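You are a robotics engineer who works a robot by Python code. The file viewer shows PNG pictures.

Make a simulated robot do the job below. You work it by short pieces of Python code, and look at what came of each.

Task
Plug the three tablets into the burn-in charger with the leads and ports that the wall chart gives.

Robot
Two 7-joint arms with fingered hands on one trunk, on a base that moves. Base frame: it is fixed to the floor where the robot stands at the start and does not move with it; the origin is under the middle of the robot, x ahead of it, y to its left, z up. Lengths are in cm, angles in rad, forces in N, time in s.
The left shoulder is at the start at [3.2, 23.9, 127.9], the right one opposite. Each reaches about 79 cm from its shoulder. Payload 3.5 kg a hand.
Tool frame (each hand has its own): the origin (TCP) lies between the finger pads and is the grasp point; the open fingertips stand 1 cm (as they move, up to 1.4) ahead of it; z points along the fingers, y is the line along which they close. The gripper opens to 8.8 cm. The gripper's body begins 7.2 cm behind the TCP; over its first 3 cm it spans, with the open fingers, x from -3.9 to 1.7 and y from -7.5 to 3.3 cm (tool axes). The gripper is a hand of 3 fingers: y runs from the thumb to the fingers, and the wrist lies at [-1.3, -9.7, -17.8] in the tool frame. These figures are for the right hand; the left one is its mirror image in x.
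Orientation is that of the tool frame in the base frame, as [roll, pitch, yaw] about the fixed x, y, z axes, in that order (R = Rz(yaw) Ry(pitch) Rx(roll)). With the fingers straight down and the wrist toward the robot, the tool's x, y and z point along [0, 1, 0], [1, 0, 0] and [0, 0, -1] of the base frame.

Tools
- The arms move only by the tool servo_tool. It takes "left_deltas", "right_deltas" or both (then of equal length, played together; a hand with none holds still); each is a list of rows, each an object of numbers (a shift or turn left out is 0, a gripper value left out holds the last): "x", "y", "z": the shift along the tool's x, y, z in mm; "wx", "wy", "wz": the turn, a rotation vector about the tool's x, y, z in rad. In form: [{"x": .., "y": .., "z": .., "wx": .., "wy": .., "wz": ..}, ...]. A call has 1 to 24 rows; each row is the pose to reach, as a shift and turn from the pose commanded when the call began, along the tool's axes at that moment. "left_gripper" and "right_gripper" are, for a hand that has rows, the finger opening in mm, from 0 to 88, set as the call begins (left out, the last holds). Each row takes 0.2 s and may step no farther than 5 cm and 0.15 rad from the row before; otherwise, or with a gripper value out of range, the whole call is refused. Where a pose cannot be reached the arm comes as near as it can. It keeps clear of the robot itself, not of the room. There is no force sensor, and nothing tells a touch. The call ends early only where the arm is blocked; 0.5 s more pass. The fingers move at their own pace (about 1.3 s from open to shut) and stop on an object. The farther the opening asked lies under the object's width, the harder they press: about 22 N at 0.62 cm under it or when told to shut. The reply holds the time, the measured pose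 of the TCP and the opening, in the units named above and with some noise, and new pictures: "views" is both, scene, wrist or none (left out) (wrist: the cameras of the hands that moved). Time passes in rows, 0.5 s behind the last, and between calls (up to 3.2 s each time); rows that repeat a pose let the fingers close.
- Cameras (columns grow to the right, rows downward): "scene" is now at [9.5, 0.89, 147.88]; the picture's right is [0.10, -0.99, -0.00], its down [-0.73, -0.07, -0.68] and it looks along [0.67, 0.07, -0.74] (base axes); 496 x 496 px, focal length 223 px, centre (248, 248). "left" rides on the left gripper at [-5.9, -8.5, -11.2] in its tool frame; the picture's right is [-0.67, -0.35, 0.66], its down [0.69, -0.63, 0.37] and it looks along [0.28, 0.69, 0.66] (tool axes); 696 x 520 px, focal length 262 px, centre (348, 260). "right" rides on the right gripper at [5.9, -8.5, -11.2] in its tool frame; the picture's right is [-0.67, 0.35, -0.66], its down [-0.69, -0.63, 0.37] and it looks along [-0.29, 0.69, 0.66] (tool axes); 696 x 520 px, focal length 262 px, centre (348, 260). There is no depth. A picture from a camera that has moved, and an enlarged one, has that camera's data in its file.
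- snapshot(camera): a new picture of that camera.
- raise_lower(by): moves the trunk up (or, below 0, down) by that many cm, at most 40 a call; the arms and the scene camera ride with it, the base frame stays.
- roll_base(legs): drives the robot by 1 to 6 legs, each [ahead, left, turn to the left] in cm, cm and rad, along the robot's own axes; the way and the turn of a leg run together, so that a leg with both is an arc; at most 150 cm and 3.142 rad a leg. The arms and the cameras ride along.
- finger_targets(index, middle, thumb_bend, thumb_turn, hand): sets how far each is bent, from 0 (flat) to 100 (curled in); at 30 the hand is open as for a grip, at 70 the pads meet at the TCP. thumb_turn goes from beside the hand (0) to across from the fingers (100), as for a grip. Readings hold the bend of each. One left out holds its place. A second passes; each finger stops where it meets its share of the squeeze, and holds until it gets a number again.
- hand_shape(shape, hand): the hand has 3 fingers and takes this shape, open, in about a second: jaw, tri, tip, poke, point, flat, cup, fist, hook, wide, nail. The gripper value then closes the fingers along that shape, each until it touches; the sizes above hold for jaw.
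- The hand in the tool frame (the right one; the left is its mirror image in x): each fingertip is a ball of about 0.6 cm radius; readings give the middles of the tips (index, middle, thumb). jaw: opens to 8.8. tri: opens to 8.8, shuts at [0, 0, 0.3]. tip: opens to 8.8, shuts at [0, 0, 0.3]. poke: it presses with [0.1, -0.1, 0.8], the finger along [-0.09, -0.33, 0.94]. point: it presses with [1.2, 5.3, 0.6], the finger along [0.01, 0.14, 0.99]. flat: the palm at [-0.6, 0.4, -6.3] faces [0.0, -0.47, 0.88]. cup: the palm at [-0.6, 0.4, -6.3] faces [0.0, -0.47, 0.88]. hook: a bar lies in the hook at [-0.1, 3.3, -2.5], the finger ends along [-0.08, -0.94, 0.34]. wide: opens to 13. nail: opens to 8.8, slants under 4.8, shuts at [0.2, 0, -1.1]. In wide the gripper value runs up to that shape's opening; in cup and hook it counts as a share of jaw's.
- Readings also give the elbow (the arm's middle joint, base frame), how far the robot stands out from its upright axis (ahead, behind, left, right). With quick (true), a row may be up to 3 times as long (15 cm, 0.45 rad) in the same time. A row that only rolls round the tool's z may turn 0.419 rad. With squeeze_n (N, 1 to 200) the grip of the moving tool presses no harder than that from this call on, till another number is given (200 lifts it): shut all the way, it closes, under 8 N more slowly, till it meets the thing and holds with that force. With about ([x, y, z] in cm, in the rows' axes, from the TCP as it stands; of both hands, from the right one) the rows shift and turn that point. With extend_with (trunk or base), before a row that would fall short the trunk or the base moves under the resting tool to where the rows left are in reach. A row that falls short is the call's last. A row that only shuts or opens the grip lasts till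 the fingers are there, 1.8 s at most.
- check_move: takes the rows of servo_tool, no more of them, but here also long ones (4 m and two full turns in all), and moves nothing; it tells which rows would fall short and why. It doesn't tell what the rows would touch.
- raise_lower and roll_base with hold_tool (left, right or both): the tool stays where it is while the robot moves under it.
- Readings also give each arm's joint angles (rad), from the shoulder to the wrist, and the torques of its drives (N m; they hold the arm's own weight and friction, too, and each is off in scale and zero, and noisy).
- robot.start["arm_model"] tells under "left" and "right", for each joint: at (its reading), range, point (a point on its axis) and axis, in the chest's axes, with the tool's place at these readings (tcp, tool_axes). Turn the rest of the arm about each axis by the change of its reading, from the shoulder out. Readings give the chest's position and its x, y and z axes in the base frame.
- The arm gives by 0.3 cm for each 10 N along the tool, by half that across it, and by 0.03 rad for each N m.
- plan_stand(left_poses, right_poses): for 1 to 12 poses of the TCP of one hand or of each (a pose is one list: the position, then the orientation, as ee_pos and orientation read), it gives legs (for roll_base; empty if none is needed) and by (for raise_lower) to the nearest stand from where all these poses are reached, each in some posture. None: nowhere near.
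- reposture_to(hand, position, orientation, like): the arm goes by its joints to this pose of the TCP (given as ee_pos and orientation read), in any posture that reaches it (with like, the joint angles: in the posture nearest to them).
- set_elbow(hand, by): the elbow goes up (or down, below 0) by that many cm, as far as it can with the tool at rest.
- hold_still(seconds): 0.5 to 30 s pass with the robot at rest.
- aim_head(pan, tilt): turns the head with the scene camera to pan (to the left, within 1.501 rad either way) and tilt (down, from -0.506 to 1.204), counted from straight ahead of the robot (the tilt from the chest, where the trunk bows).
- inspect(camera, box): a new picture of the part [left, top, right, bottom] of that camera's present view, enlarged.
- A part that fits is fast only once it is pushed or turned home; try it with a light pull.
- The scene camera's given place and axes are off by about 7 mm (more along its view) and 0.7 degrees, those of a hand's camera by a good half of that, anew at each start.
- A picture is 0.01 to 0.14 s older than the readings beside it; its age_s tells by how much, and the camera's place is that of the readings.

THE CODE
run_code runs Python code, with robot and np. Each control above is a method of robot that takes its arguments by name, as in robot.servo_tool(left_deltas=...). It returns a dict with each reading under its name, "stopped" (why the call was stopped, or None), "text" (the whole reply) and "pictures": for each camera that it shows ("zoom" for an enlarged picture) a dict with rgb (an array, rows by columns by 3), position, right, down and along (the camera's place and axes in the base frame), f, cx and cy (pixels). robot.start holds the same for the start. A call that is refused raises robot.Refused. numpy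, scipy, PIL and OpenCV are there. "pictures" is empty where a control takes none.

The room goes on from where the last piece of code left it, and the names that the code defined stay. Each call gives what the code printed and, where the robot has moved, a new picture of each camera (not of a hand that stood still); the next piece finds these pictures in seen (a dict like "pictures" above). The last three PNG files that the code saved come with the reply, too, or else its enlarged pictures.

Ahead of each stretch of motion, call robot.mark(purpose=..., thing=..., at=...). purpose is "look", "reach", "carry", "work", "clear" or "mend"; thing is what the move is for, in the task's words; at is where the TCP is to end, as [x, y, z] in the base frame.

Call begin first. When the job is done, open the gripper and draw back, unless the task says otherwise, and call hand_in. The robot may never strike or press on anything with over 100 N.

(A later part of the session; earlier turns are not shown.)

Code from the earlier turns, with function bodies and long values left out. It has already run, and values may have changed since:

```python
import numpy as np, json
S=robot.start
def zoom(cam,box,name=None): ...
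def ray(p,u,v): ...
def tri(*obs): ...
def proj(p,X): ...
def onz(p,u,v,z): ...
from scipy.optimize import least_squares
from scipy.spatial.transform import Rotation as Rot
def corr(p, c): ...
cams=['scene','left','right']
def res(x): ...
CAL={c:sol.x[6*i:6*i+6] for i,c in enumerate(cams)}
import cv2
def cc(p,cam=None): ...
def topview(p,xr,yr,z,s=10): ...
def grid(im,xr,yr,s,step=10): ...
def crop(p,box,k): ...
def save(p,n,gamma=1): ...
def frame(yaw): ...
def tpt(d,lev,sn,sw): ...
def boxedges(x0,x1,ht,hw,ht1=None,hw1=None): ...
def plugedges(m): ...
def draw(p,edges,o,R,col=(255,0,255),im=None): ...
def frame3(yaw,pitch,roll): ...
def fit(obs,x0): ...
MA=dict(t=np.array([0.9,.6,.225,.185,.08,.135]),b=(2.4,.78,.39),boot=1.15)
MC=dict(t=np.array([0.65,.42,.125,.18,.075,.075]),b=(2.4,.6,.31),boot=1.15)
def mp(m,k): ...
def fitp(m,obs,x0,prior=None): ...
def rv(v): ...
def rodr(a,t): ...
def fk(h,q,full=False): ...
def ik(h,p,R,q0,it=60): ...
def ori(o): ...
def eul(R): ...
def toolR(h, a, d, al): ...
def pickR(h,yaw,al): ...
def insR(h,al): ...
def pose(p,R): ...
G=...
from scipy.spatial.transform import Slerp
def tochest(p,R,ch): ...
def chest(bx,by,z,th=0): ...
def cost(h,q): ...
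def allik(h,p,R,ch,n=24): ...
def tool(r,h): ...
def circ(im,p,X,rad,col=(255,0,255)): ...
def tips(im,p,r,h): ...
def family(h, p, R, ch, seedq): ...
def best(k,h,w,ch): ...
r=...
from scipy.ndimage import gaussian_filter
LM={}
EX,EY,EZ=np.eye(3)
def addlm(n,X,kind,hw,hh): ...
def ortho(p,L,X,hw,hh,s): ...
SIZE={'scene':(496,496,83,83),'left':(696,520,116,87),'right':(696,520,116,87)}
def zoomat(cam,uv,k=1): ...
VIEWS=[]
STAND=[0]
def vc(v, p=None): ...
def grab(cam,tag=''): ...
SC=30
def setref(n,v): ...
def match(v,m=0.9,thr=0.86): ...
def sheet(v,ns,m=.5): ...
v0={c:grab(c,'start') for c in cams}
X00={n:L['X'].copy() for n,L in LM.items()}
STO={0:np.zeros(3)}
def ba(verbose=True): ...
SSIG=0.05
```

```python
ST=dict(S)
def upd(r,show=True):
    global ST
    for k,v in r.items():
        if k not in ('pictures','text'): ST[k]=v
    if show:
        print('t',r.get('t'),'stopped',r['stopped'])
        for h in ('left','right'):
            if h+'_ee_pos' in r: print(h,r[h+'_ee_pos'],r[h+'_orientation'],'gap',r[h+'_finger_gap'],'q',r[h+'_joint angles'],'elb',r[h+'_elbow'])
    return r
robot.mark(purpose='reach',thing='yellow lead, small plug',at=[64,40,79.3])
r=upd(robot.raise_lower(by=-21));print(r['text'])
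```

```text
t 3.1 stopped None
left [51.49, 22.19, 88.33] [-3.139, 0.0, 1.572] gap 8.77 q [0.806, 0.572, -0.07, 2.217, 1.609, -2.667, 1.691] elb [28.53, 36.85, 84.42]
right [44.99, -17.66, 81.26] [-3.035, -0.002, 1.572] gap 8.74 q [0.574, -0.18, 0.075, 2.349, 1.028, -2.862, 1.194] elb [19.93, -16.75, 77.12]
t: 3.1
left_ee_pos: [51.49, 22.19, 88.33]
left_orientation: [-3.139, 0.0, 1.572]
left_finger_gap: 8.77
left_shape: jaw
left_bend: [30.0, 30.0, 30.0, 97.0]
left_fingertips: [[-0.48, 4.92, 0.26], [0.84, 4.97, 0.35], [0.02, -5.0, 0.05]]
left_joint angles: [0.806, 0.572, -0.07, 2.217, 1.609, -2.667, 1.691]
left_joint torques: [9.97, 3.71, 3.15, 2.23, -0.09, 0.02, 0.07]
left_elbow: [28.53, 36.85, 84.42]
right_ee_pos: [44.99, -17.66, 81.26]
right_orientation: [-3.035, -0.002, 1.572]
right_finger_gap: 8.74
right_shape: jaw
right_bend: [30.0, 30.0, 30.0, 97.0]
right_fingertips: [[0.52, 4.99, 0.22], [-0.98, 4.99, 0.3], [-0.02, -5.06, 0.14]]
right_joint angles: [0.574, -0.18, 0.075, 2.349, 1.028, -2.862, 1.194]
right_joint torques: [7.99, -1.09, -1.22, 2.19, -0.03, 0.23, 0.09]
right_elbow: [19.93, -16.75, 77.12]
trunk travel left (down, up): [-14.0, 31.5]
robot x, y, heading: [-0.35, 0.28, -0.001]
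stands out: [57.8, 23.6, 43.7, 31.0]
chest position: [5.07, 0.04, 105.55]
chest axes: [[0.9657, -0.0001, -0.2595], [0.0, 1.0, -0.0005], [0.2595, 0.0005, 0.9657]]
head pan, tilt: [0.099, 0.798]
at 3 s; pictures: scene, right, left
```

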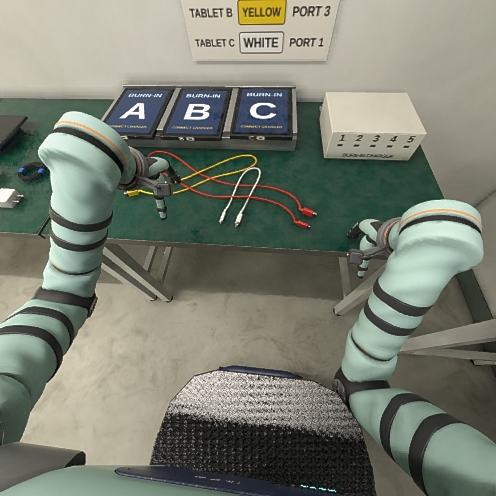

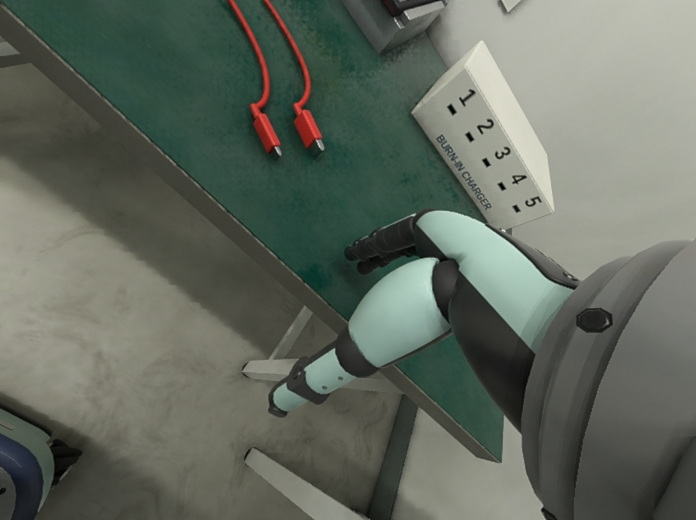

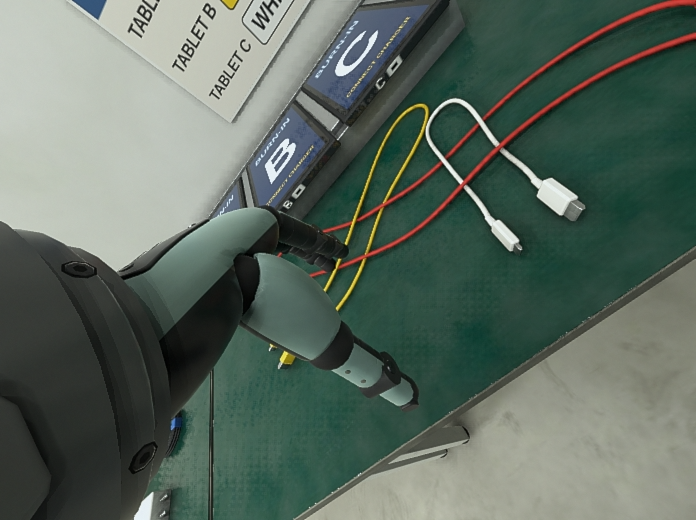

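```python
v1={c:grab(c,'low') for c in cams}
for n in ('Alet','d4'):
    pass
for c in cams: print(c,match(v1[c]),list(v1[c]['obs']))
ba()
save(sheet(v1['scene'],list(LM)),'a.png')
zy=zoomat('scene',(150,185));save(zy,'b.png')
zl=zoomat('left',(300,345));save(zl,'c.png')
zw=zoomat('left',(540,210));zr=zoomat('right',(288,125))
```

```text
scene 30 ['Cport', 'Clet', 'Cbl', 'Cbr', 'Ct1', 'Ct2', 'Cu1', 'Cu2', 'Bport', 'Blet', 'Bbl', 'Bbr', 'Bt1', 'Bt2', 'Bu1', 'Bu2', 'Abr', 'At1', 'At2', 'Au1', 'Au2', 'p1', 'd1', 'p2', 'd2', 'p3', 'd3', 'p4', 'ct1', 'ct2']
left 14 ['Cport', 'Clet', 'Cbl', 'Ct1', 'Ct2', 'Cu1', 'Cu2', 'Bport', 'Blet', 'Bt1', 'Bt2', 'Bu1', 'Bu2', 'Au2']
right 9 ['p1', 'd1', 'p2', 'd2', 'p3', 'd3', 'p4', 'ct1', 'ct2']
rms 0.23 views 6 stands {0: [-0.005, 0.003, -0.0]}
scene [-0.556 -0.359 -0.287 -0.001 -0.006  0.006] sd [0.17 0.13 0.17]
left [-0.044  0.19  -0.354  0.004  0.002 -0.002] sd [0.14 0.13 0.18]
right [ 0.15   0.201  0.062  0.001  0.002 -0.006] sd [0.14 0.13 0.17]
Bport [78.6  25.28 82.52] [0.19 0.16 0.17]
Cport [79.94  4.74 82.5 ] [0.18 0.16 0.17]
p1 [ 77.91 -17.3   82.52] [0.19 0.16 0.16]
p2 [ 77.94 -21.69  82.52] [0.19 0.16 0.16]
p3 [ 77.98 -26.09  82.52] [0.21 0.16 0.17]
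p4 [ 78.01 -30.47  82.52] [0.22 0.17 0.17]
at 3 s; pictures: a.png, b.png, c.png
```

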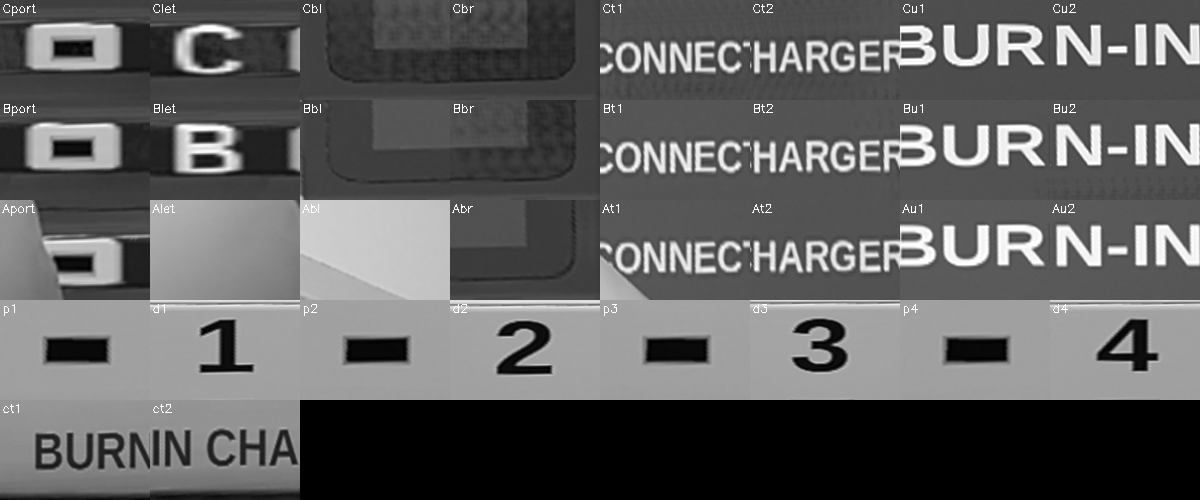

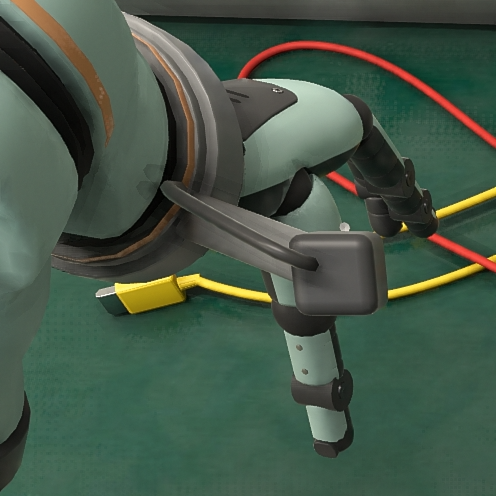

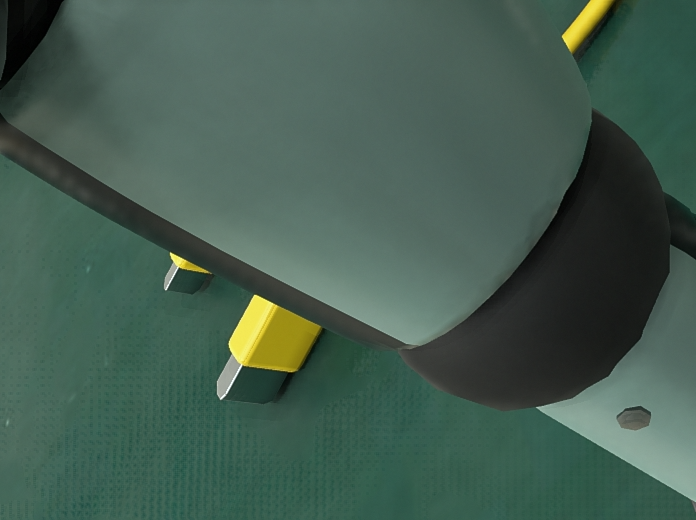

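```python
setref('d4',v1['scene'])
for n in LM:
    if n[0]=='A' and n not in v1['scene']['obs']: LM[n]['X']=LM['B'+n[1:]]['X']+LM['At2']['X']-LM['Bt2']['X']
print({n:LM[n]['X'].round(2).tolist() for n in LM if n[0] in 'A'})
def chestnow(): return np.array(ST['chest position'],float),Rot.from_matrix(np.array(ST['chest axes']).T).as_matrix()
CH1=chestnow()
def chest(bx,by,z=None,th=0): return (CH1[0]+[bx,by,0],CH1[1])
G['yC']=[77.3,25.3,82.6];G['rC']=[77,45.8,82.6]
for bx in (11,14):
  for by in (-5,0,14,18,22):
    ch=chest(bx,by);s='bx%d by%3d '%(bx,by)
    for k,h in (('yC','right'),('rC','left'),('wC','left'),('wA','right'),('yA','right'),('rA','right')):
        for w in (0,1):
            b=best(k,h,w,ch);s+=' %s%s:%s'%(k,'pi'[w],'%.2f'%b[0] if b else '----')
    print(s)
ch=chest(13,17)
for k,h in (('yC','right'),('rC','left'),('wC','left'),('wA','right'),('yA','right')):
    for w in (0,1):
        b=best(k,h,w,ch)
        if b: print(k,w,b[1].round(2),b[2][3].round(0))
s1=vc(v1['scene'])
for uv in [(220,372),(320,380),(175,400),(350,400),(260,368)]: print(uv,[onz(s1,*uv,z).round(0).tolist() for z in (30,60,80)])
save(s1,'a.png')
```

```text
{'Aport': [78.41, 45.63, 82.51], 'Alet': [78.37, 47.94, 82.58], 'Abl': [79.83, 53.24, 83.29], 'Abr': [79.86, 38.12, 83.29], 'At1': [82.84, 49.03, 83.29], 'At2': [82.85, 42.38, 83.29], 'Au1': [100.1, 48.44, 83.29], 'Au2': [100.12, 42.98, 83.3]}
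bx11 by -5  yCp:---- yCi:---- rCp:0.32 rCi:---- wCp:0.52 wCi:0.61 wAp:0.87 wAi:0.58 yAp:---- yAi:0.60 rAp:0.15 rAi:0.61
bx11 by  0  yCp:---- yCi:---- rCp:0.42 rCi:---- wCp:0.61 wCi:0.56 wAp:0.77 wAi:0.58 yAp:---- yAi:0.60 rAp:0.11 rAi:0.68
bx11 by 14  yCp:0.32 yCi:0.51 rCp:0.56 rCi:0.57 wCp:0.81 wCi:0.56 wAp:0.54 wAi:0.68 yAp:0.39 yAi:---- rAp:0.05 rAi:----
bx11 by 18  yCp:0.48 yCi:0.51 rCp:0.43 rCi:0.66 wCp:0.86 wCi:0.58 wAp:0.51 wAi:0.35 yAp:0.53 yAi:---- rAp:0.03 rAi:----
bx11 by 22  yCp:0.62 yCi:0.54 rCp:0.29 rCi:0.64 wCp:0.81 wCi:0.51 wAp:0.52 wAi:---- yAp:0.67 yAi:---- rAp:0.03 rAi:----
bx14 by -5  yCp:---- yCi:---- rCp:0.21 rCi:---- wCp:0.54 wCi:0.52 wAp:0.78 wAi:0.52 yAp:---- yAi:0.53 rAp:0.18 rAi:0.60
bx14 by  0  yCp:---- yCi:0.37 rCp:0.34 rCi:---- wCp:0.54 wCi:0.59 wAp:0.65 wAi:0.60 yAp:---- yAi:0.59 rAp:0.15 rAi:0.57
bx14 by 14  yCp:0.35 yCi:0.52 rCp:0.54 rCi:0.62 wCp:0.68 wCi:0.53 wAp:0.42 wAi:0.59 yAp:0.40 yAi:0.31 rAp:0.09 rAi:----
bx14 by 18  yCp:0.50 yCi:0.57 rCp:0.41 rCi:0.56 wCp:0.77 wCi:0.54 wAp:0.39 wAi:0.60 yAp:0.54 yAi:---- rAp:0.08 rAi:----
bx14 by 22  yCp:0.63 yCi:0.52 rCp:0.27 rCi:0.59 wCp:0.86 wCi:0.53 wAp:0.39 wAi:0.44 yAp:0.67 yAi:---- rAp:0.07 rAi:----
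yC 0 [ 1.73  0.06 -1.4   1.23  1.17 -1.34  1.94] [ 52.   5. 101.]
yC 1 [ 1.54  0.58 -1.39  1.16  2.33 -0.66  2.41] [ 53. -12. 100.]
rC 0 [ 1.76  0.05 -1.47  1.55  1.16 -1.43  2.12] [ 52.  29. 101.]
rC 1 [ 0.94  0.72  0.05  0.95  2.17 -2.01  2.4 ] [44. 57. 90.]
wC 0 [ 1.2   0.51 -0.9   1.73  1.98 -1.57  0.05] [49. 47. 91.]
wC 1 [ 1.58  0.44 -1.39  0.99  2.37 -0.69  2.39] [54. 42. 99.]
wA 0 [ 0.94  0.94 -0.74  2.08  1.92 -1.4   0.17] [ 42. -26.  92.]
wA 1 [ 0.99  0.79  0.08  0.76  2.23 -2.11  2.32] [ 45. -24.  92.]
yA 0 [ 1.72  0.1  -1.42  1.41  1.17 -1.44  2.09] [ 52.   3. 101.]
(220, 372) [[20.0, 15.0, 30.0], [20.0, 11.0, 60.0], [20.0, 8.0, 80.0]]
(320, 380) [[21.0, -21.0, 30.0], [21.0, -14.0, 60.0], [21.0, -9.0, 80.0]]
(175, 400) [[10.0, 29.0, 30.0], [13.0, 20.0, 60.0], [16.0, 14.0, 80.0]]
(350, 400) [[16.0, -31.0, 30.0], [17.0, -20.0, 60.0], [18.0, -14.0, 80.0]]
(260, 368) [[23.0, 0.0, 30.0], [22.0, 1.0, 60.0], [22.0, 1.0, 80.0]]
at 3 s; pictures: a.png
```

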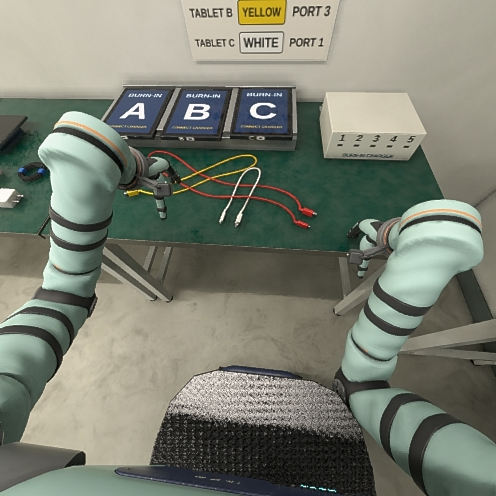

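```python
from scipy.interpolate import PchipInterpolator
from scipy.spatial.transform import RotationSpline
def now(h): return tool(ST,h)
def ang(A,B): return np.linalg.norm(Rot.from_matrix(A.T@B).as_rotvec())
def curve(start,wps,vs=4.0,ws=0.125):
    ps=[np.array(start[0],float)]+[np.array(w[0],float) for w in wps];Rs=[start[1]]
    for w in wps: Rs.append(Rs[-1] if w[1] is None else w[1])
    d=[max(np.linalg.norm(ps[i+1]-ps[i])/vs,ang(Rs[i],Rs[i+1])/ws,1e-3) for i in range(len(wps))]
    t=np.r_[0,np.cumsum(d)];fp=PchipInterpolator(t,np.array(ps));fr=Slerp(t,Rot.from_matrix(np.array(Rs)))
    tt=np.linspace(0,t[-1],400);P_=fp(tt);R_=fr(tt)
    ds=np.maximum(np.linalg.norm(np.diff(P_,axis=0),axis=1)/vs,(R_[:-1].inv()*R_[1:]).magnitude()/ws)
    s=np.r_[0,np.cumsum(ds+1e-9)]
    return s[-1],lambda u:(fp(np.interp(u*s[-1],s,tt)),fr(np.clip(np.interp(u*s[-1],s,tt),0,t[-1])).as_matrix())
def ease(n):
    w=np.ones(n)
    if n>=6: w[0]=.5;w[1]=.85;w[-1]=.35;w[-2]=.7
    elif n>=3: w[0]=.7;w[-1]=.5
    return np.cumsum(w)/w.sum()
def rowsof(start,poses):
    out=[]
    for p,R in poses:
        d=start[1].T@(p-start[0])*10;w=Rot.from_matrix(start[1].T@R).as_rotvec()
        out.append(dict(x=float(d[0]),y=float(d[1]),z=float(d[2]),wx=float(w[0]),wy=float(w[1]),wz=float(w[2])))
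    return out
def plan(paths,vs=4.0,ws=0.125,n=None,starts=None):
    starts=starts or {h:now(h) for h in paths}
    cs={h:curve(starts[h],w,vs,ws) for h,w in paths.items()}
    L=max(c[0] for c in cs.values())
    if n is None:
        n=1
        while np.diff(np.r_[0,ease(n)]).max()*L>1.1: n+=1
    return starts,{h:[cs[h][1](u) for u in ease(n)] for h in paths}
def check(pl):
    st,ps=pl;n=len(next(iter(ps.values())));k=max(1,int(np.ceil(n/24)));ii=sorted(set(list(range(n-1,-1,-k))))
    r=robot.check_move(**{h+'_deltas':rowsof(st[h],[ps[h][i] for i in ii]) for h in ps});print(n,'rows:',r['text']);return r
def run(pl,grip=None,show=True,**kw):
    st,ps=pl;st=dict(st);n=len(next(iter(ps.values())));k=int(np.ceil(n/24));sz=int(np.ceil(n/k))
    for i in range(0,n,sz):
        a={h+'_deltas':rowsof(st[h],ps[h][i:i+sz]) for h in ps}
        if grip and i==0: a.update({h+'_gripper':g for h,g in grip.items()})
        r=upd(robot.servo_tool(**a,**kw),show and i+sz>=n)
        if r['stopped']: print('STOPPED',r['text']);return r
        st={h:ps[h][min(i+sz,n)-1] for h in ps}
    return r
R0=ori([np.pi,0,np.pi/2])
def Rz(d): return rv([0,0,np.radians(d)])
def Ry(d): return rv([0,np.radians(d),0])
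def Rx(d): return rv([np.radians(d),0,0])
RLobs=Rz(-35)@Ry(-20)@R0
alC=np.radians(9);alA=np.radians(15)
pl=plan({'right':[([47,-10,87],None),([49,20,88],pickR('right',1.8,alC))],'left':[([47,42,92],RLobs)]})
r=check(pl);print([k for k in r])
```

```text
11 rows: right hand would fall short: row 1, 2, 3, 4, 5, 6, 7, 8, 9, 10, 11 (row 1: the arm would meet the robot's body; short by 1.6 cm and 0.0 rad; the last pose is in reach with the trunk moved by 10.0 cm; with extend_with the robot looks for a place from which the rows are in reach)
left fingertips at the last pose, as now bent (base frame): [[50.5, 38.8, 93.6], [51.4, 39.8, 93.5], [43.1, 44.5, 90.3]]
right fingertips at the last pose, as now bent (base frame): [[53.7, 21.5, 87.8], [54.1, 20.2, 87.5], [44.2, 18.8, 87.8]]
['stopped', 'text', 'right hand would fall short', 'left fingertips at the last pose, as now bent (base frame)', 'right fingertips at the last pose, as now bent (base frame)', 'pictures']
at 3 s; pictures: scene
```

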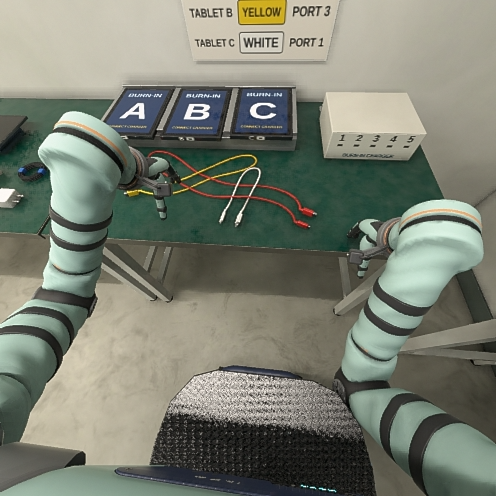

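```python
Rp=pickR('right',1.8,alC)
for nm,w in (('fw',[([51,-17,85],Ry(-15)@R0),([54,0,88],Ry(-10)@Rp),([51,20,88],Rp)]),
             ('fw2',[([51,-17,85],Ry(-20)@R0),([56,0,88],Ry(-20)@Rp),([53,15,88],Ry(-10)@Rp)]),
             ('fw3',[([51,-17,85],Ry(-20)@R0),([56,0,88],Ry(-20)@Rp)])):
    print(nm);check(plan({'right':w}))
ch=chestnow()
o=family('right',[50,20,88],Rp,ch,[1,.3,-1,1.2,1,-1.5,1])
for c,q,pts in o: print(round(c,2),q.round(2),pts[3].round(0),pts[5].round(0))
q0=np.array(ST['right_joint angles'])
pp,RR=fk('right',q0);print(ch[0]+ch[1]@pp,ST['right_ee_pos'])
q1=max(o,key=lambda a:a[0])[1]
for u in np.linspace(0,1,11):
    pp,RR,pts,_=fk('right',q0+(q1-q0)*u,True);print((ch[0]+ch[1]@pp).round(1),(ch[1]@RR)[:,2].round(2),(ch[0]+ch[1]@pts[3]).round(0))
```

```text
fw
13 rows: right hand would fall short: row 12, 13 (row 12: the arm would meet the robot's body; short by 0.7 cm and 0.0 rad; the last pose is in reach with the trunk moved by 10.0 cm; with extend_with the robot looks for a place from which the rows are in reach)
right fingertips at the last pose, as now bent (base frame): [[55.7, 21.5, 87.8], [56.1, 20.2, 87.5], [46.2, 18.8, 87.8]]
fw2
13 rows: every row is in reach
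right fingertips at the last pose, as now bent (base frame): [[57.6, 16.5, 88.6], [58.1, 15.2, 88.4], [48.3, 13.8, 87.0]]
fw3
10 rows: every row is in reach
right fingertips at the last pose, as now bent (base frame): [[60.4, 1.5, 89.5], [60.9, 0.2, 89.3], [51.5, -1.2, 86.2]]
0.61 [ 1.9   0.2  -1.35  1.44  1.42 -1.52  2.02] [ 40. -15. 107.] [ 41.  14. 105.]
0.52 [ 1.68  0.12 -1.08  1.43  1.28 -1.79  1.95] [ 39. -14. 101.] [ 41.  14. 105.]
0.39 [ 1.5  -0.01 -0.86  1.43  1.13 -1.97  1.85] [ 37. -13.  95.] [ 41.  14. 105.]
0.28 [ 1.39 -0.12 -0.71  1.42  0.99 -2.07  1.74] [ 35. -11.  92.] [ 41.  14. 105.]
0.2 [ 1.33 -0.2  -0.62  1.42  0.89 -2.1   1.66] [ 33. -10.  91.] [ 41.  14. 105.]
0.08 [ 1.24 -0.32 -0.49  1.41  0.7  -2.12  1.52] [31. -7. 89.] [ 41.  14. 105.]
[ 44.819 -17.732  81.475] [44.99, -17.66, 81.26]
[ 44.8 -17.7  81.5] [-0.1   0.   -0.99] [ 20. -17.  77.]
[47.9 -9.7 85.4] [-0.01  0.1  -1.  ] [ 24. -17.  79.]
[48.7 -1.9 88.8] [ 0.03  0.18 -0.98] [ 27. -17.  81.]
[47.8  5.  91.2] [ 0.02  0.23 -0.97] [ 30. -17.  83.]
[45.9 10.7 92.4] [-0.01  0.24 -0.97] [ 33. -16.  86.]
[44.  15.1 92.3] [-0.04  0.23 -0.97] [ 35. -16.  89.]
[42.7 18.1 91.3] [-0.07  0.2  -0.98] [ 37. -16.  92.]
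[42.4 20.  89.8] [-0.09  0.16 -0.98] [ 38. -15.  96.]
[43.6 20.8 88.4] [-0.1   0.14 -0.99] [ 39. -15. 100.]
[46.1 20.7 87.6] [-0.08  0.13 -0.99] [ 40. -15. 103.]
[50. 20. 88.] [-0.04  0.15 -0.99] [ 40. -15. 107.]
at 3 s; pictures: scene
```

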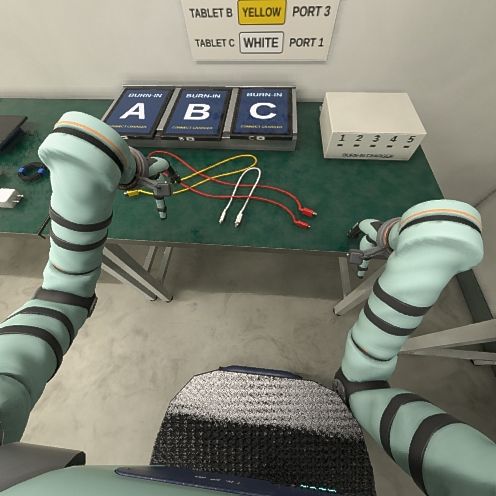

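```python
robot.mark(purpose='clear',thing='yellow lead, small plug (left hand makes room)',at=[47,42,92])
pl=plan({'left':[([47,42,92],RLobs)]})
r=run(pl)
vl=grab('left','park');print(match(vl))
robot.mark(purpose='reach',thing='yellow lead, small plug',at=[63,37.5,88])
r=upd(robot.reposture_to(hand='right',position=[50,20,88],orientation=list(map(float,eul(Rp))),like=[1.75,0.15,-1.2,1.43,1.34,-1.7,1.98]))
print(ST['chest position'],ST['stands out'])
for c in ('right','scene'):
    v=grab(c,'pre');print(c,match(v))
ba()
```

```text
t 5.0 stopped None
left [47.14, 42.1, 92.02] [2.789, 0.002, 0.96] gap 8.77 q [0.489, 0.681, 0.812, 1.958, 2.112, -2.213, 0.281] elb [18.87, 43.29, 83.33]
right [45.3, -17.69, 81.14] [-3.034, -0.003, 1.57] gap 8.74 q [0.578, -0.182, 0.08, 2.347, 1.03, -2.866, 1.192] elb [20.12, -17.04, 76.97]
18
t 7.7 stopped None
left [47.13, 41.92, 91.84] [2.791, 0.002, 0.961] gap 8.77 q [0.487, 0.675, 0.808, 1.965, 2.105, -2.213, 0.283] elb [18.86, 43.34, 83.3]
right [50.08, 20.1, 88.05] [-3.14, -0.155, 1.803] gap 8.79 q [1.751, 0.157, -1.166, 1.454, 1.339, -1.723, 1.986] elb [39.89, -14.78, 102.84]
[5.19, 0.13, 105.52] [56.7, 23.5, 57.7, 30.6]
right 13
scene 25
rms 0.24 views 9 stands {0: [-0.01, 0.0, -0.0]}
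scene [-0.474 -0.44  -0.199 -0.001 -0.007  0.003] sd [0.11 0.11 0.11]
left [-0.035  0.151 -0.249  0.003  0.    -0.005] sd [0.12 0.1  0.1 ]
right [ 0.241  0.142  0.217  0.003  0.002 -0.008] sd [0.1  0.11 0.1 ]
Aport [78.41 45.71 82.48] [0.13 0.13 0.13]
Bport [78.68 25.35 82.49] [0.1  0.11 0.12]
Cport [80.1   4.82 82.48] [0.1  0.12 0.12]
p1 [ 78.15 -17.25  82.5 ] [0.12 0.12 0.13]
p2 [ 78.21 -21.65  82.49] [0.13 0.12 0.13]
p3 [ 78.27 -26.05  82.49] [0.14 0.13 0.13]
p4 [ 78.33 -30.45  82.48] [0.14 0.13 0.13]
at 8 s; pictures: scene, right, left, 157_zoom.png, 158_zoom.png, 159_zoom.png
```

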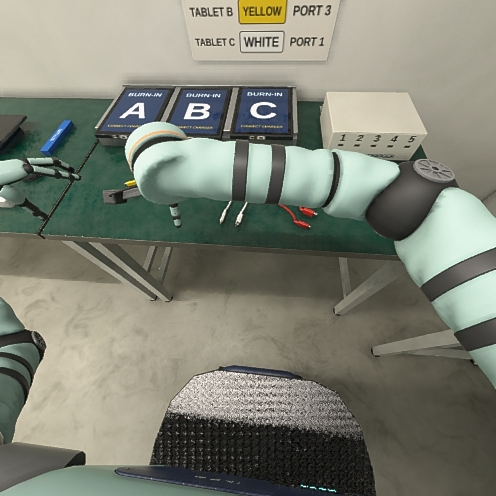

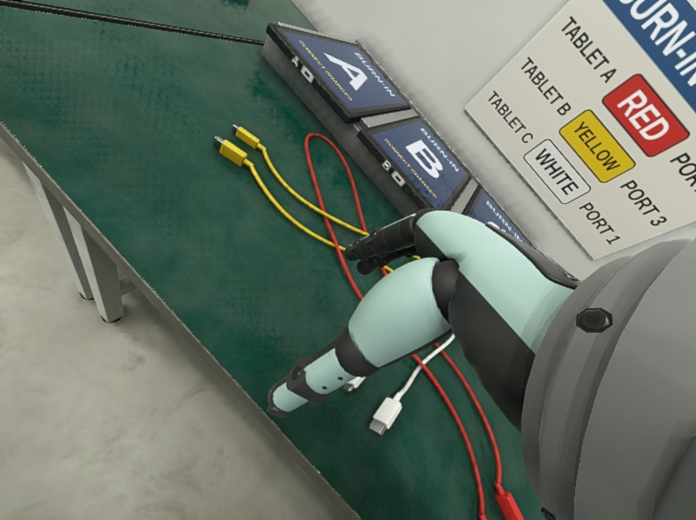

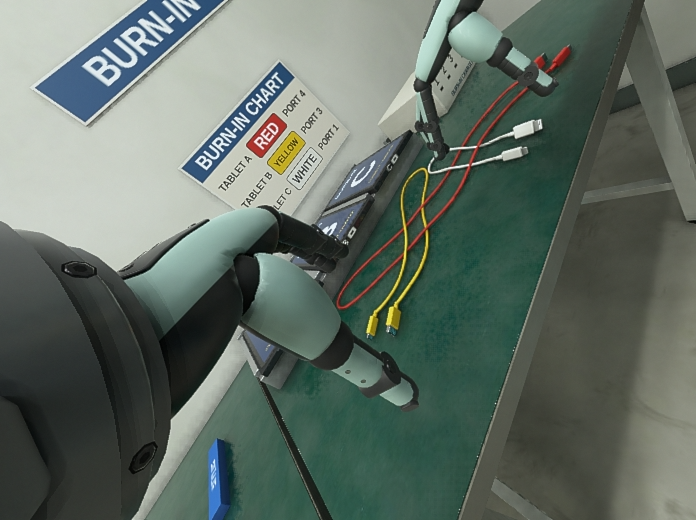

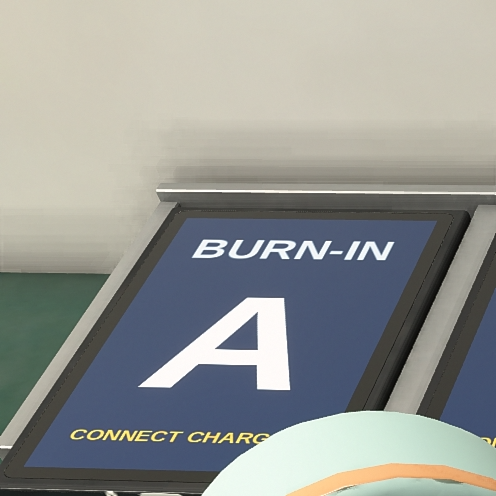

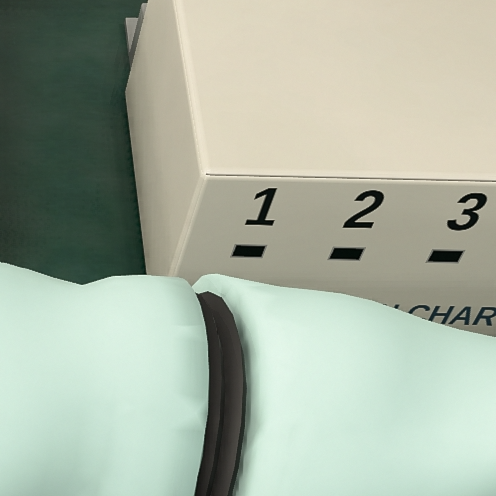

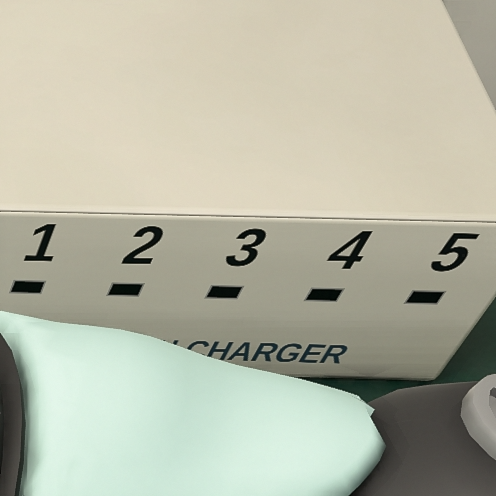

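```python
vR=VIEWS[-2];vL=grab('left','pre');print(match(vL))
ya=zoomat('right',(240,145));yb=zoomat('left',(382,322))
def ctr(p,uv,w,h,k):
    H,W=p['rgb'].shape[:2];l=int(np.clip(uv[0]-w/2,0,W-w));t=int(np.clip(uv[1]-h/2,0,H-h));return crop(p,(l,t,l+w,t+h),k)
ya2=ctr(ya,(348,260),400,320,2);yb2=ctr(yb,(348,260),400,320,2)
save(ya2,'a.png');save(yb2,'b.png')
```

```text
13
at 8 s; pictures: a.png, b.png
```

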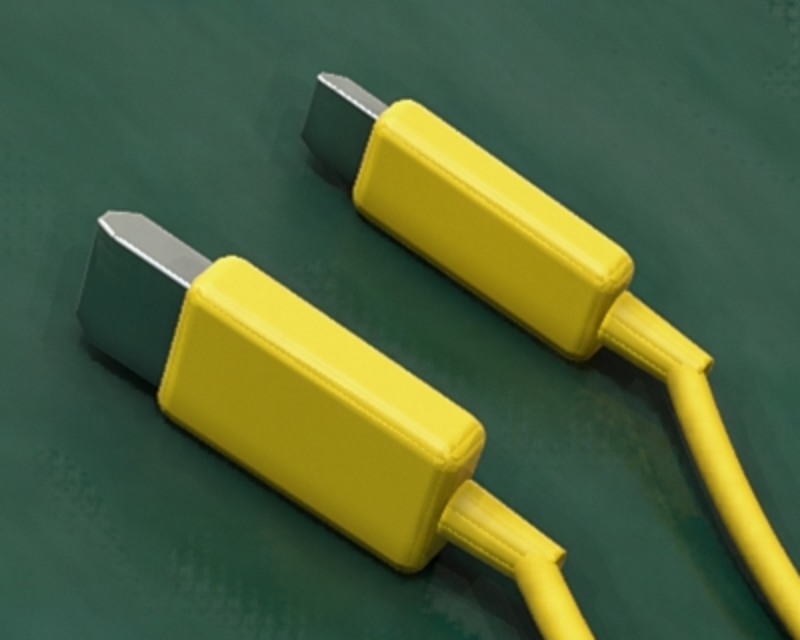

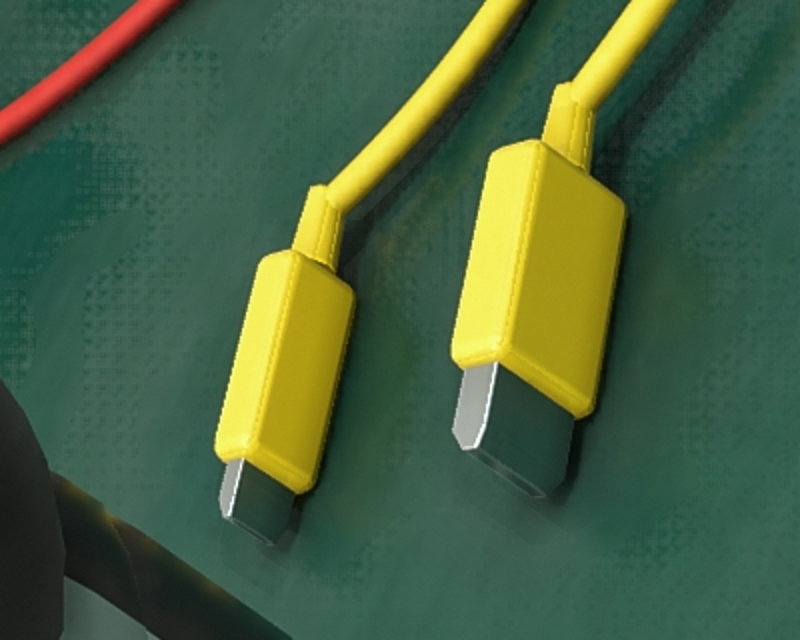

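```python
from scipy.spatial import ConvexHull
ba(False)
_s=np.array([[np.cos(a)*np.cos(b),np.cos(a)*np.sin(b),np.sin(a)] for a in np.linspace(0,np.pi/2,5) for b in np.linspace(0,np.pi/2,5)])
def bodypts(m):
    L,HW,HT=m['b'];r=m.get('r',.13)
    return np.concatenate([(np.array([L/2-r,HT-r,HW-r])+r*_s)*[i,j,k]+[-L/2,0,0] for i in(-1,1) for j in(-1,1) for k in(-1,1)])
def projN(p,X):
    D=X-p['position'];z=D@p['along'];return np.c_[p['cx']+p['f']*(D@p['right'])/z,p['cy']+p['f']*(D@p['down'])/z]
def hulld(uv,pts):
    e=ConvexHull(uv).equations;return (pts@e[:,:2].T+e[:,2]).max(1)
def score(p,col):
    a=p['rgb'].astype('f4');R,G_,B=a[...,0],a[...,1],a[...,2]
    if col=='y': s=np.minimum(R,G_*1.1)-B*1.3-38
    if col=='r': s=R-np.maximum(G_,B)*1.25-18
    if col=='w': s=np.minimum(R,np.minimum(G_,B))-125
    return s
def contour(p,col):
    s=gaussian_filter(score(p,col),0.7*p['f']/1570)
    cs,_=cv2.findContours((s>0).astype('u1'),cv2.RETR_LIST,cv2.CHAIN_APPROX_NONE)
    pts=np.concatenate([c[:,0] for c in cs if len(c)>30])
    gy,gx=np.gradient(s);i,j=pts[:,1],pts[:,0];g=np.c_[gx[i,j],gy[i,j]];n2=(g*g).sum(1)+1e-6
    q=pts+.5-g*np.clip(s[i,j]/n2,0,1.2/np.sqrt(n2))[:,None]
    return q[::max(1,int(p['f']/900))]
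def fitplug(m,x0,sil,obs=(),prior=None,free=False,gate=(8,4,2.5),wp=3):
    # x: origin, yaw, pitch, roll ; sil: [(picture,colour)] ; obs: [(picture,key,u,v)]
    C=[contour(p,c) for p,c in sil];x=np.array(x0,float)
    if free: x=np.r_[x,m['b'],m.get('r',.13)]
    mm=lambda x: dict(m,b=tuple(x[6:9]),r=x[9]) if free else m
    def dist(x,p,c): return hulld(projN(p,x[:3]+bodypts(mm(x))@frame3(*x[3:6]).T),c)*1570/p['f']
    for g in gate:
        Cs=[c[np.abs(dist(x,p,c))<g] for (p,_),c in zip(sil,C)]
        def f(x):
            R=frame3(*x[3:6]);r=[dist(x,p,c)*.4 for (p,_),c in zip(sil,Cs) if len(c)]
            for p,k,u,v in obs: r.append((proj(p,x[:3]+R@mp(mm(x),k))-[u,v])*1570/p['f']*wp/2)
            if prior is not None: r.append(np.atleast_1d(prior(x)))
            return np.concatenate(r)
        s=least_squares(f,x,loss='soft_l1',f_scale=g*.2,diff_step=None,x_scale=[.05]*3+[.02]*3+[.05]*(len(x)-6));x=s.x
    print('n',[len(c) for c in Cs],'rms',[dist(x,p,c).std().round(2) for (p,_),c in zip(sil,Cs) if len(c)],'pts',[(proj(p,x[:3]+frame3(*x[3:6])@mp(mm(x),k))-[u,v]).round(0).astype(int).tolist() for p,k,u,v in obs])
    return x
def show(p,items,name=None,im=None):
    im=np.ascontiguousarray(p['rgb']).copy() if im is None else im
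    for m,x in items:
        R=frame3(*x[3:6]);uv=projN(p,x[:3]+bodypts(m)@R.T);h=uv[ConvexHull(uv).vertices]-.5
        cv2.polylines(im,[(h*16).astype(np.int32)],True,(0,255,255),1,cv2.LINE_AA,4)
        draw(p,plugedges(m)[12:],x[:3],R,im=im)
    if name: save(im,name)
    return im
a_,b_=vc(vR,ya2),vc(vL,yb2)
# tip to +y: n = w x a points to the robot
oyC=[(a_,(2,1,1),318,75),(a_,(2,1,-1),302,136),(a_,'boot',692,372),(b_,(2,1,1),231,517),(b_,(2,-1,1),223,516),(b_,(0,1,1),243,459),(b_,(0,1,-1),296,494),(b_,'boot',328,196)]
oyA=[(a_,(2,1,1),99,217),(a_,(2,-1,1),108,211),(a_,(2,1,-1),77,315),(a_,'boot',541,565),(b_,(2,1,1),476,449),(b_,(2,-1,1),462,450),(b_,(0,1,1),498,361),(b_,(0,1,-1),575,416),(b_,'boot',576,96)]
yC,f=fitp(MC,oyC,[64,41,78.5,1.8,0,0]);print(yC,f.round(1))
yA,f=fitp(MA,oyA,[60.5,40,78.7,1.8,0,0]);print(yA,f.round(1))
xc=fitplug(MC,yC,[(a_,'y'),(b_,'y')],oyC,free=True);print(xc)
xa=fitplug(MA,yA,[(a_,'y'),(b_,'y')],oyA,free=True);print(xa)
MC.update(b=tuple(xc[6:9]),r=xc[9]);MA.update(b=tuple(xa[6:9]),r=xa[9]);yC=xc[:6];yA=xa[:6]
show(a_,[(MC,yC),(MA,yA)],'a.png');_=show(b_,[(MC,yC),(MA,yA)],'b.png')
```

```text
[63.68  41.374 78.328  1.954  0.017 -0.012] [-0.7  0.6 -0.5 -1.   1.5  0.8 -0.7  0.4  0.2  1.4 -0.  -0.1 -0.2 -0.9  0.4 -0.5]
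[60.114 39.563 78.525  1.959  0.014  0.006] [-1.   0.9  0.3 -0.1 -0.7 -2.   2.2  1.3 -0.1  0.4  0.4  1.  -0.8  0.5  0.3 -0.2  0.3 -1.1]
n [174, 165] rms [np.float64(0.47), np.float64(0.75)] pts [[0, 1], [0, 0], [2, 0], [-2, -1], [0, 1], [-1, -3], [2, -7], [3, -12]]
[63.645 41.337 78.364  1.918  0.048  0.042  2.41   0.604  0.221  0.061]
n [235, 180] rms [np.float64(0.3), np.float64(0.42)] pts [[-1, 4], [2, 1], [-1, -3], [23, 14], [1, -1], [2, 1], [-1, 0], [0, -1], [1, -13]]
[60.127 39.556 78.518  1.974  0.005 -0.     2.562  0.773  0.398  0.157]
at 8 s; pictures: a.png, b.png
```

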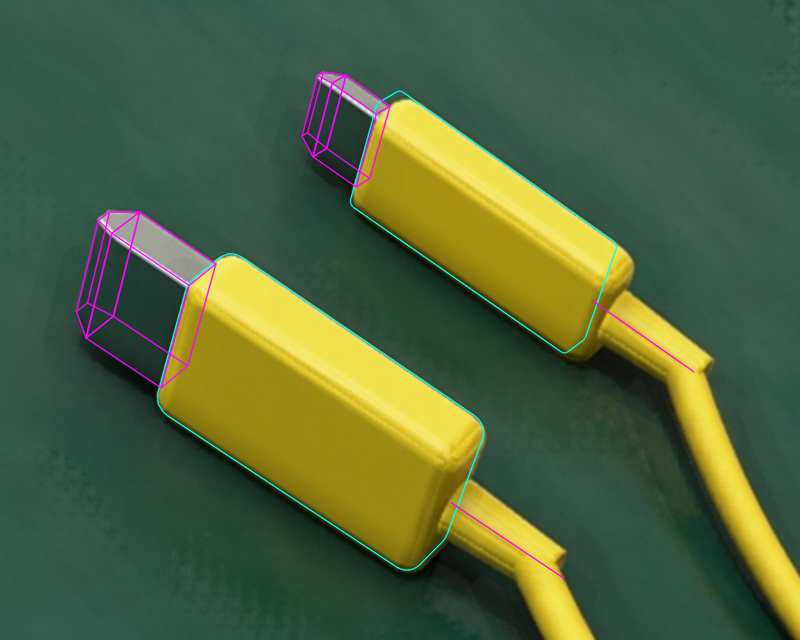

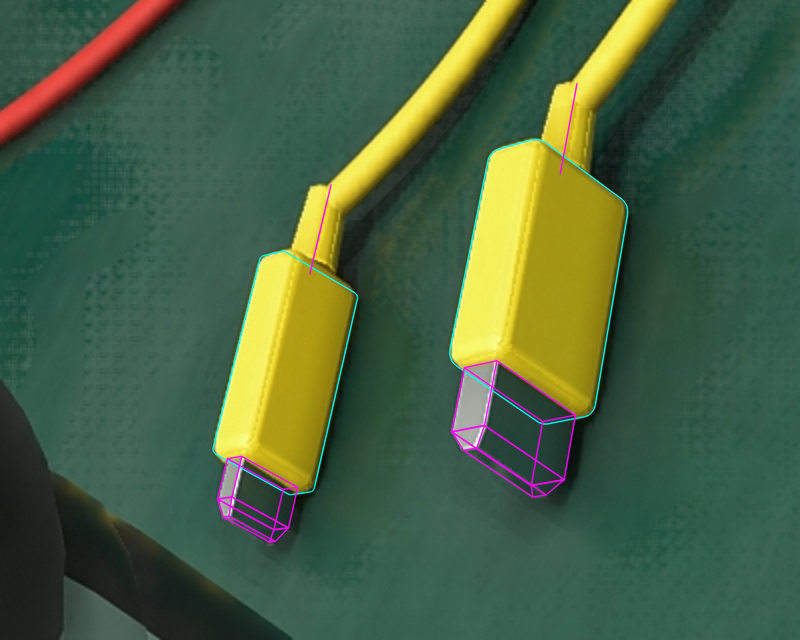

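```python
MC.update(b=(2.56,.59,.31),r=.15,boot=1.0);MA.update(boot=1.0)
xc=fitplug(MC,[63.68,41.374,78.328,1.954,0.017,-0.012],[(a_,'y'),(b_,'y')],oyC,free=True);print(xc)
xa=fitplug(MA,yA,[(a_,'y'),(b_,'y')],oyA,free=True);print(xa)
MC.update(b=tuple(xc[6:9]),r=xc[9]);MA.update(b=tuple(xa[6:9]),r=xa[9]);yC=xc[:6];yA=xa[:6]
show(a_,[(MC,yC),(MA,yA)],'a.png')
print('table',yC[2]-MC['b'][1],yA[2]-MA['b'][1])
robot.mark(purpose='reach',thing='yellow lead, small plug',at=[63,37.5,88])
r=upd(robot.roll_base(legs=[[13,17.5,0]]));print(ST['robot x, y, heading'],ST['chest position'])
STAND[0]=1
vs={c:grab(c,'stand1') for c in cams}
for c in cams: print(c,match(vs[c]))
ba()
```

```text
n [209, 161] rms [np.float64(0.27), np.float64(0.43)] pts [[0, 2], [-1, -1], [8, 4], [-1, 0], [1, 2], [0, -1], [0, -2], [0, -1]]
[63.694 41.37  78.319  1.971  0.008 -0.009  2.581  0.574  0.349  0.167]
n [257, 181] rms [np.float64(0.3), np.float64(0.41)] pts [[-1, 3], [2, 1], [-1, -4], [10, 5], [1, -1], [1, 0], [-1, 0], [0, 0], [-1, -2]]
[60.128 39.56  78.518  1.976  0.001 -0.003  2.581  0.774  0.406  0.171]
table 77.74439939746115 77.74394172068979
t 10.0 stopped None
left [60.32, 59.47, 91.78] [2.791, 0.001, 0.963] gap 8.77 q [0.487, 0.675, 0.808, 1.965, 2.105, -2.211, 0.283] elb [32.02, 60.7, 83.08]
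right [63.15, 37.53, 88.01] [-3.14, -0.155, 1.804] gap 8.79 q [1.751, 0.159, -1.166, 1.457, 1.34, -1.724, 1.988] elb [53.16, 3.02, 102.85]
[13.42, 17.69, -0.001] [18.45, 17.75, 105.59]
scene 8
left 12
right 6
rms 0.33 views 13 stands {0: [-0.051, 0.004, -0.0], 1: [0.04, -0.007, 0.0]}
scene [-0.47  -0.478 -0.149 -0.001 -0.008  0.003] sd [0.1 0.1 0.1]
left [-0.034  0.148 -0.176  0.002 -0.    -0.005] sd [0.11 0.08 0.08]
right [ 0.244  0.088  0.304  0.004  0.001 -0.008] sd [0.08 0.1  0.09]
Aport [78.41 45.8  82.42] [0.08 0.09 0.11]
Bport [78.72 25.44 82.41] [0.08 0.09 0.11]
Cport [80.14  4.89 82.4 ] [0.09 0.1  0.11]
p1 [ 78.2  -17.19  82.43] [0.1  0.11 0.12]
p2 [ 78.25 -21.59  82.43] [0.11 0.11 0.12]
p3 [ 78.31 -25.99  82.42] [0.12 0.11 0.12]
p4 [ 78.39 -30.39  82.41] [0.12 0.12 0.12]
at 10 s; pictures: scene, right, left, a.png
```

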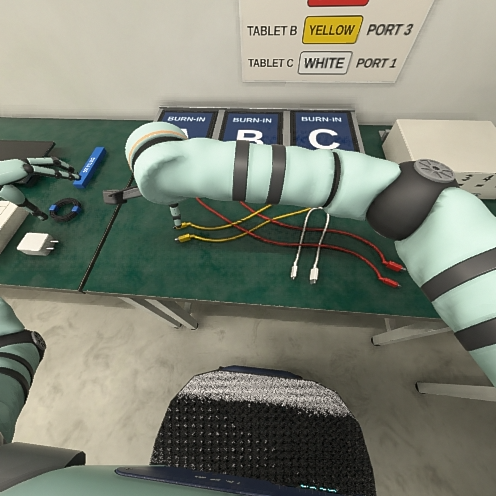

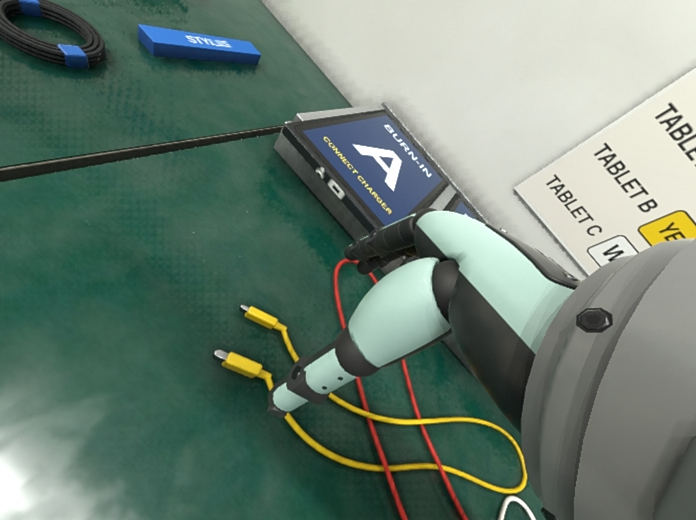

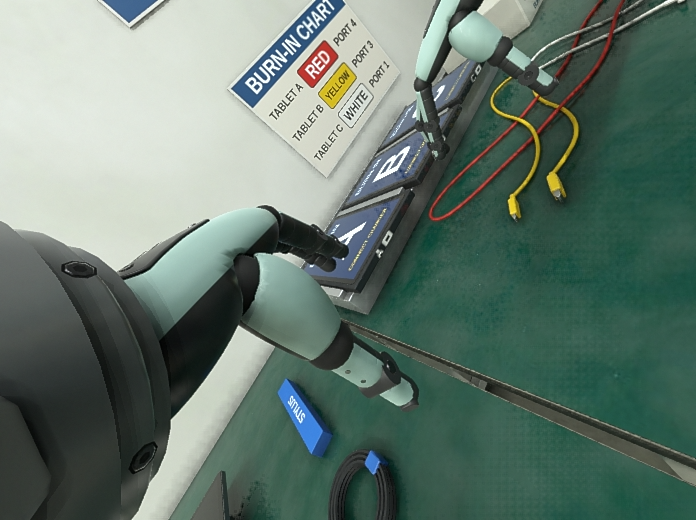

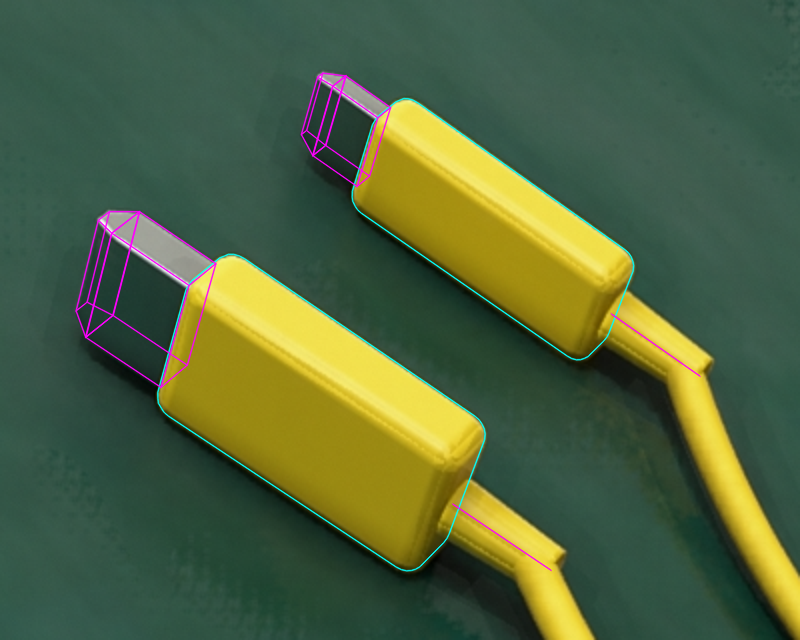

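```python
MC.update(b=(2.58,.578,.345),r=.165,boot=1.0);MA.update(b=(2.58,.775,.405),r=.17,boot=1.05)
for v in VIEWS: print(v['cam'],v['tag'],len(v['obs']),v['e'][:3].round(2),(v['e'][3:]*1000).round(1))
def look(v,X,k=1):
    pc=vc(v);return zoomat(v['cam'],proj(pc,X),k)
def mid(x): return x[:3]-frame3(*x[3:6])[:,0]*1.3
zr_=look(vs['right'],mid(yC));zl_=look(vs['left'],mid(yC))
sil=[(vc(vs['right'],zr_),'y'),(vc(vs['left'],zl_),'y'),(vc(vR,ya),'y'),(vc(vL,yb),'y')]
yC=fitplug(MC,yC,sil,gate=(15,8,4,2.5));print(yC,yC[2]-MC['b'][1])
save(np.hstack([show(sil[0][0],[(MC,yC)]),show(sil[1][0],[(MC,yC)])]),'a.png')
```

```text
scene start 24 [0.   0.01 0.  ] [-0.5  0.1 -0.1]
left start 21 [-0.01  0.01 -0.01] [ 0.3 -0.2  1.3]
right start 16 [-0.02  0.    0.  ] [ 0.2 -0.9 -1.1]
scene low 30 [-0.   -0.01  0.01] [ 0.2 -0.1 -0.1]
left low 14 [0.01 0.01 0.01] [-0.4  0.9 -0.1]
right low 9 [ 0.01  0.01 -0.  ] [-0.4  0.7  0.2]
left park 18 [-0.02  0.04 -0.04] [ 1.1  0.6 -0.8]
right pre 13 [-0.02  0.   -0.01] [ 0.6 -0.   0.3]
scene pre 25 [ 0.   -0.01  0.  ] [ 0.3 -0.1  0.1]
left pre 13 [ 0.01 -0.07  0.03] [ 0.1 -1.   0.2]
scene stand1 8 [-0.    0.01 -0.01] [-0.1 -0.   0.1]
left stand1 12 [0.02 0.02 0.  ] [-1.1 -0.3 -0.9]
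right stand1 6 [ 0.03 -0.01  0.01] [-0.3  0.2  0.2]
n [401, 123, 314, 248] rms [np.float64(0.78), np.float64(2.36), np.float64(0.84), np.float64(0.81)] pts []
[63.561 41.327 78.387  1.975  0.007 -0.02 ] 77.80940530033278
at 10 s; pictures: a.png
```

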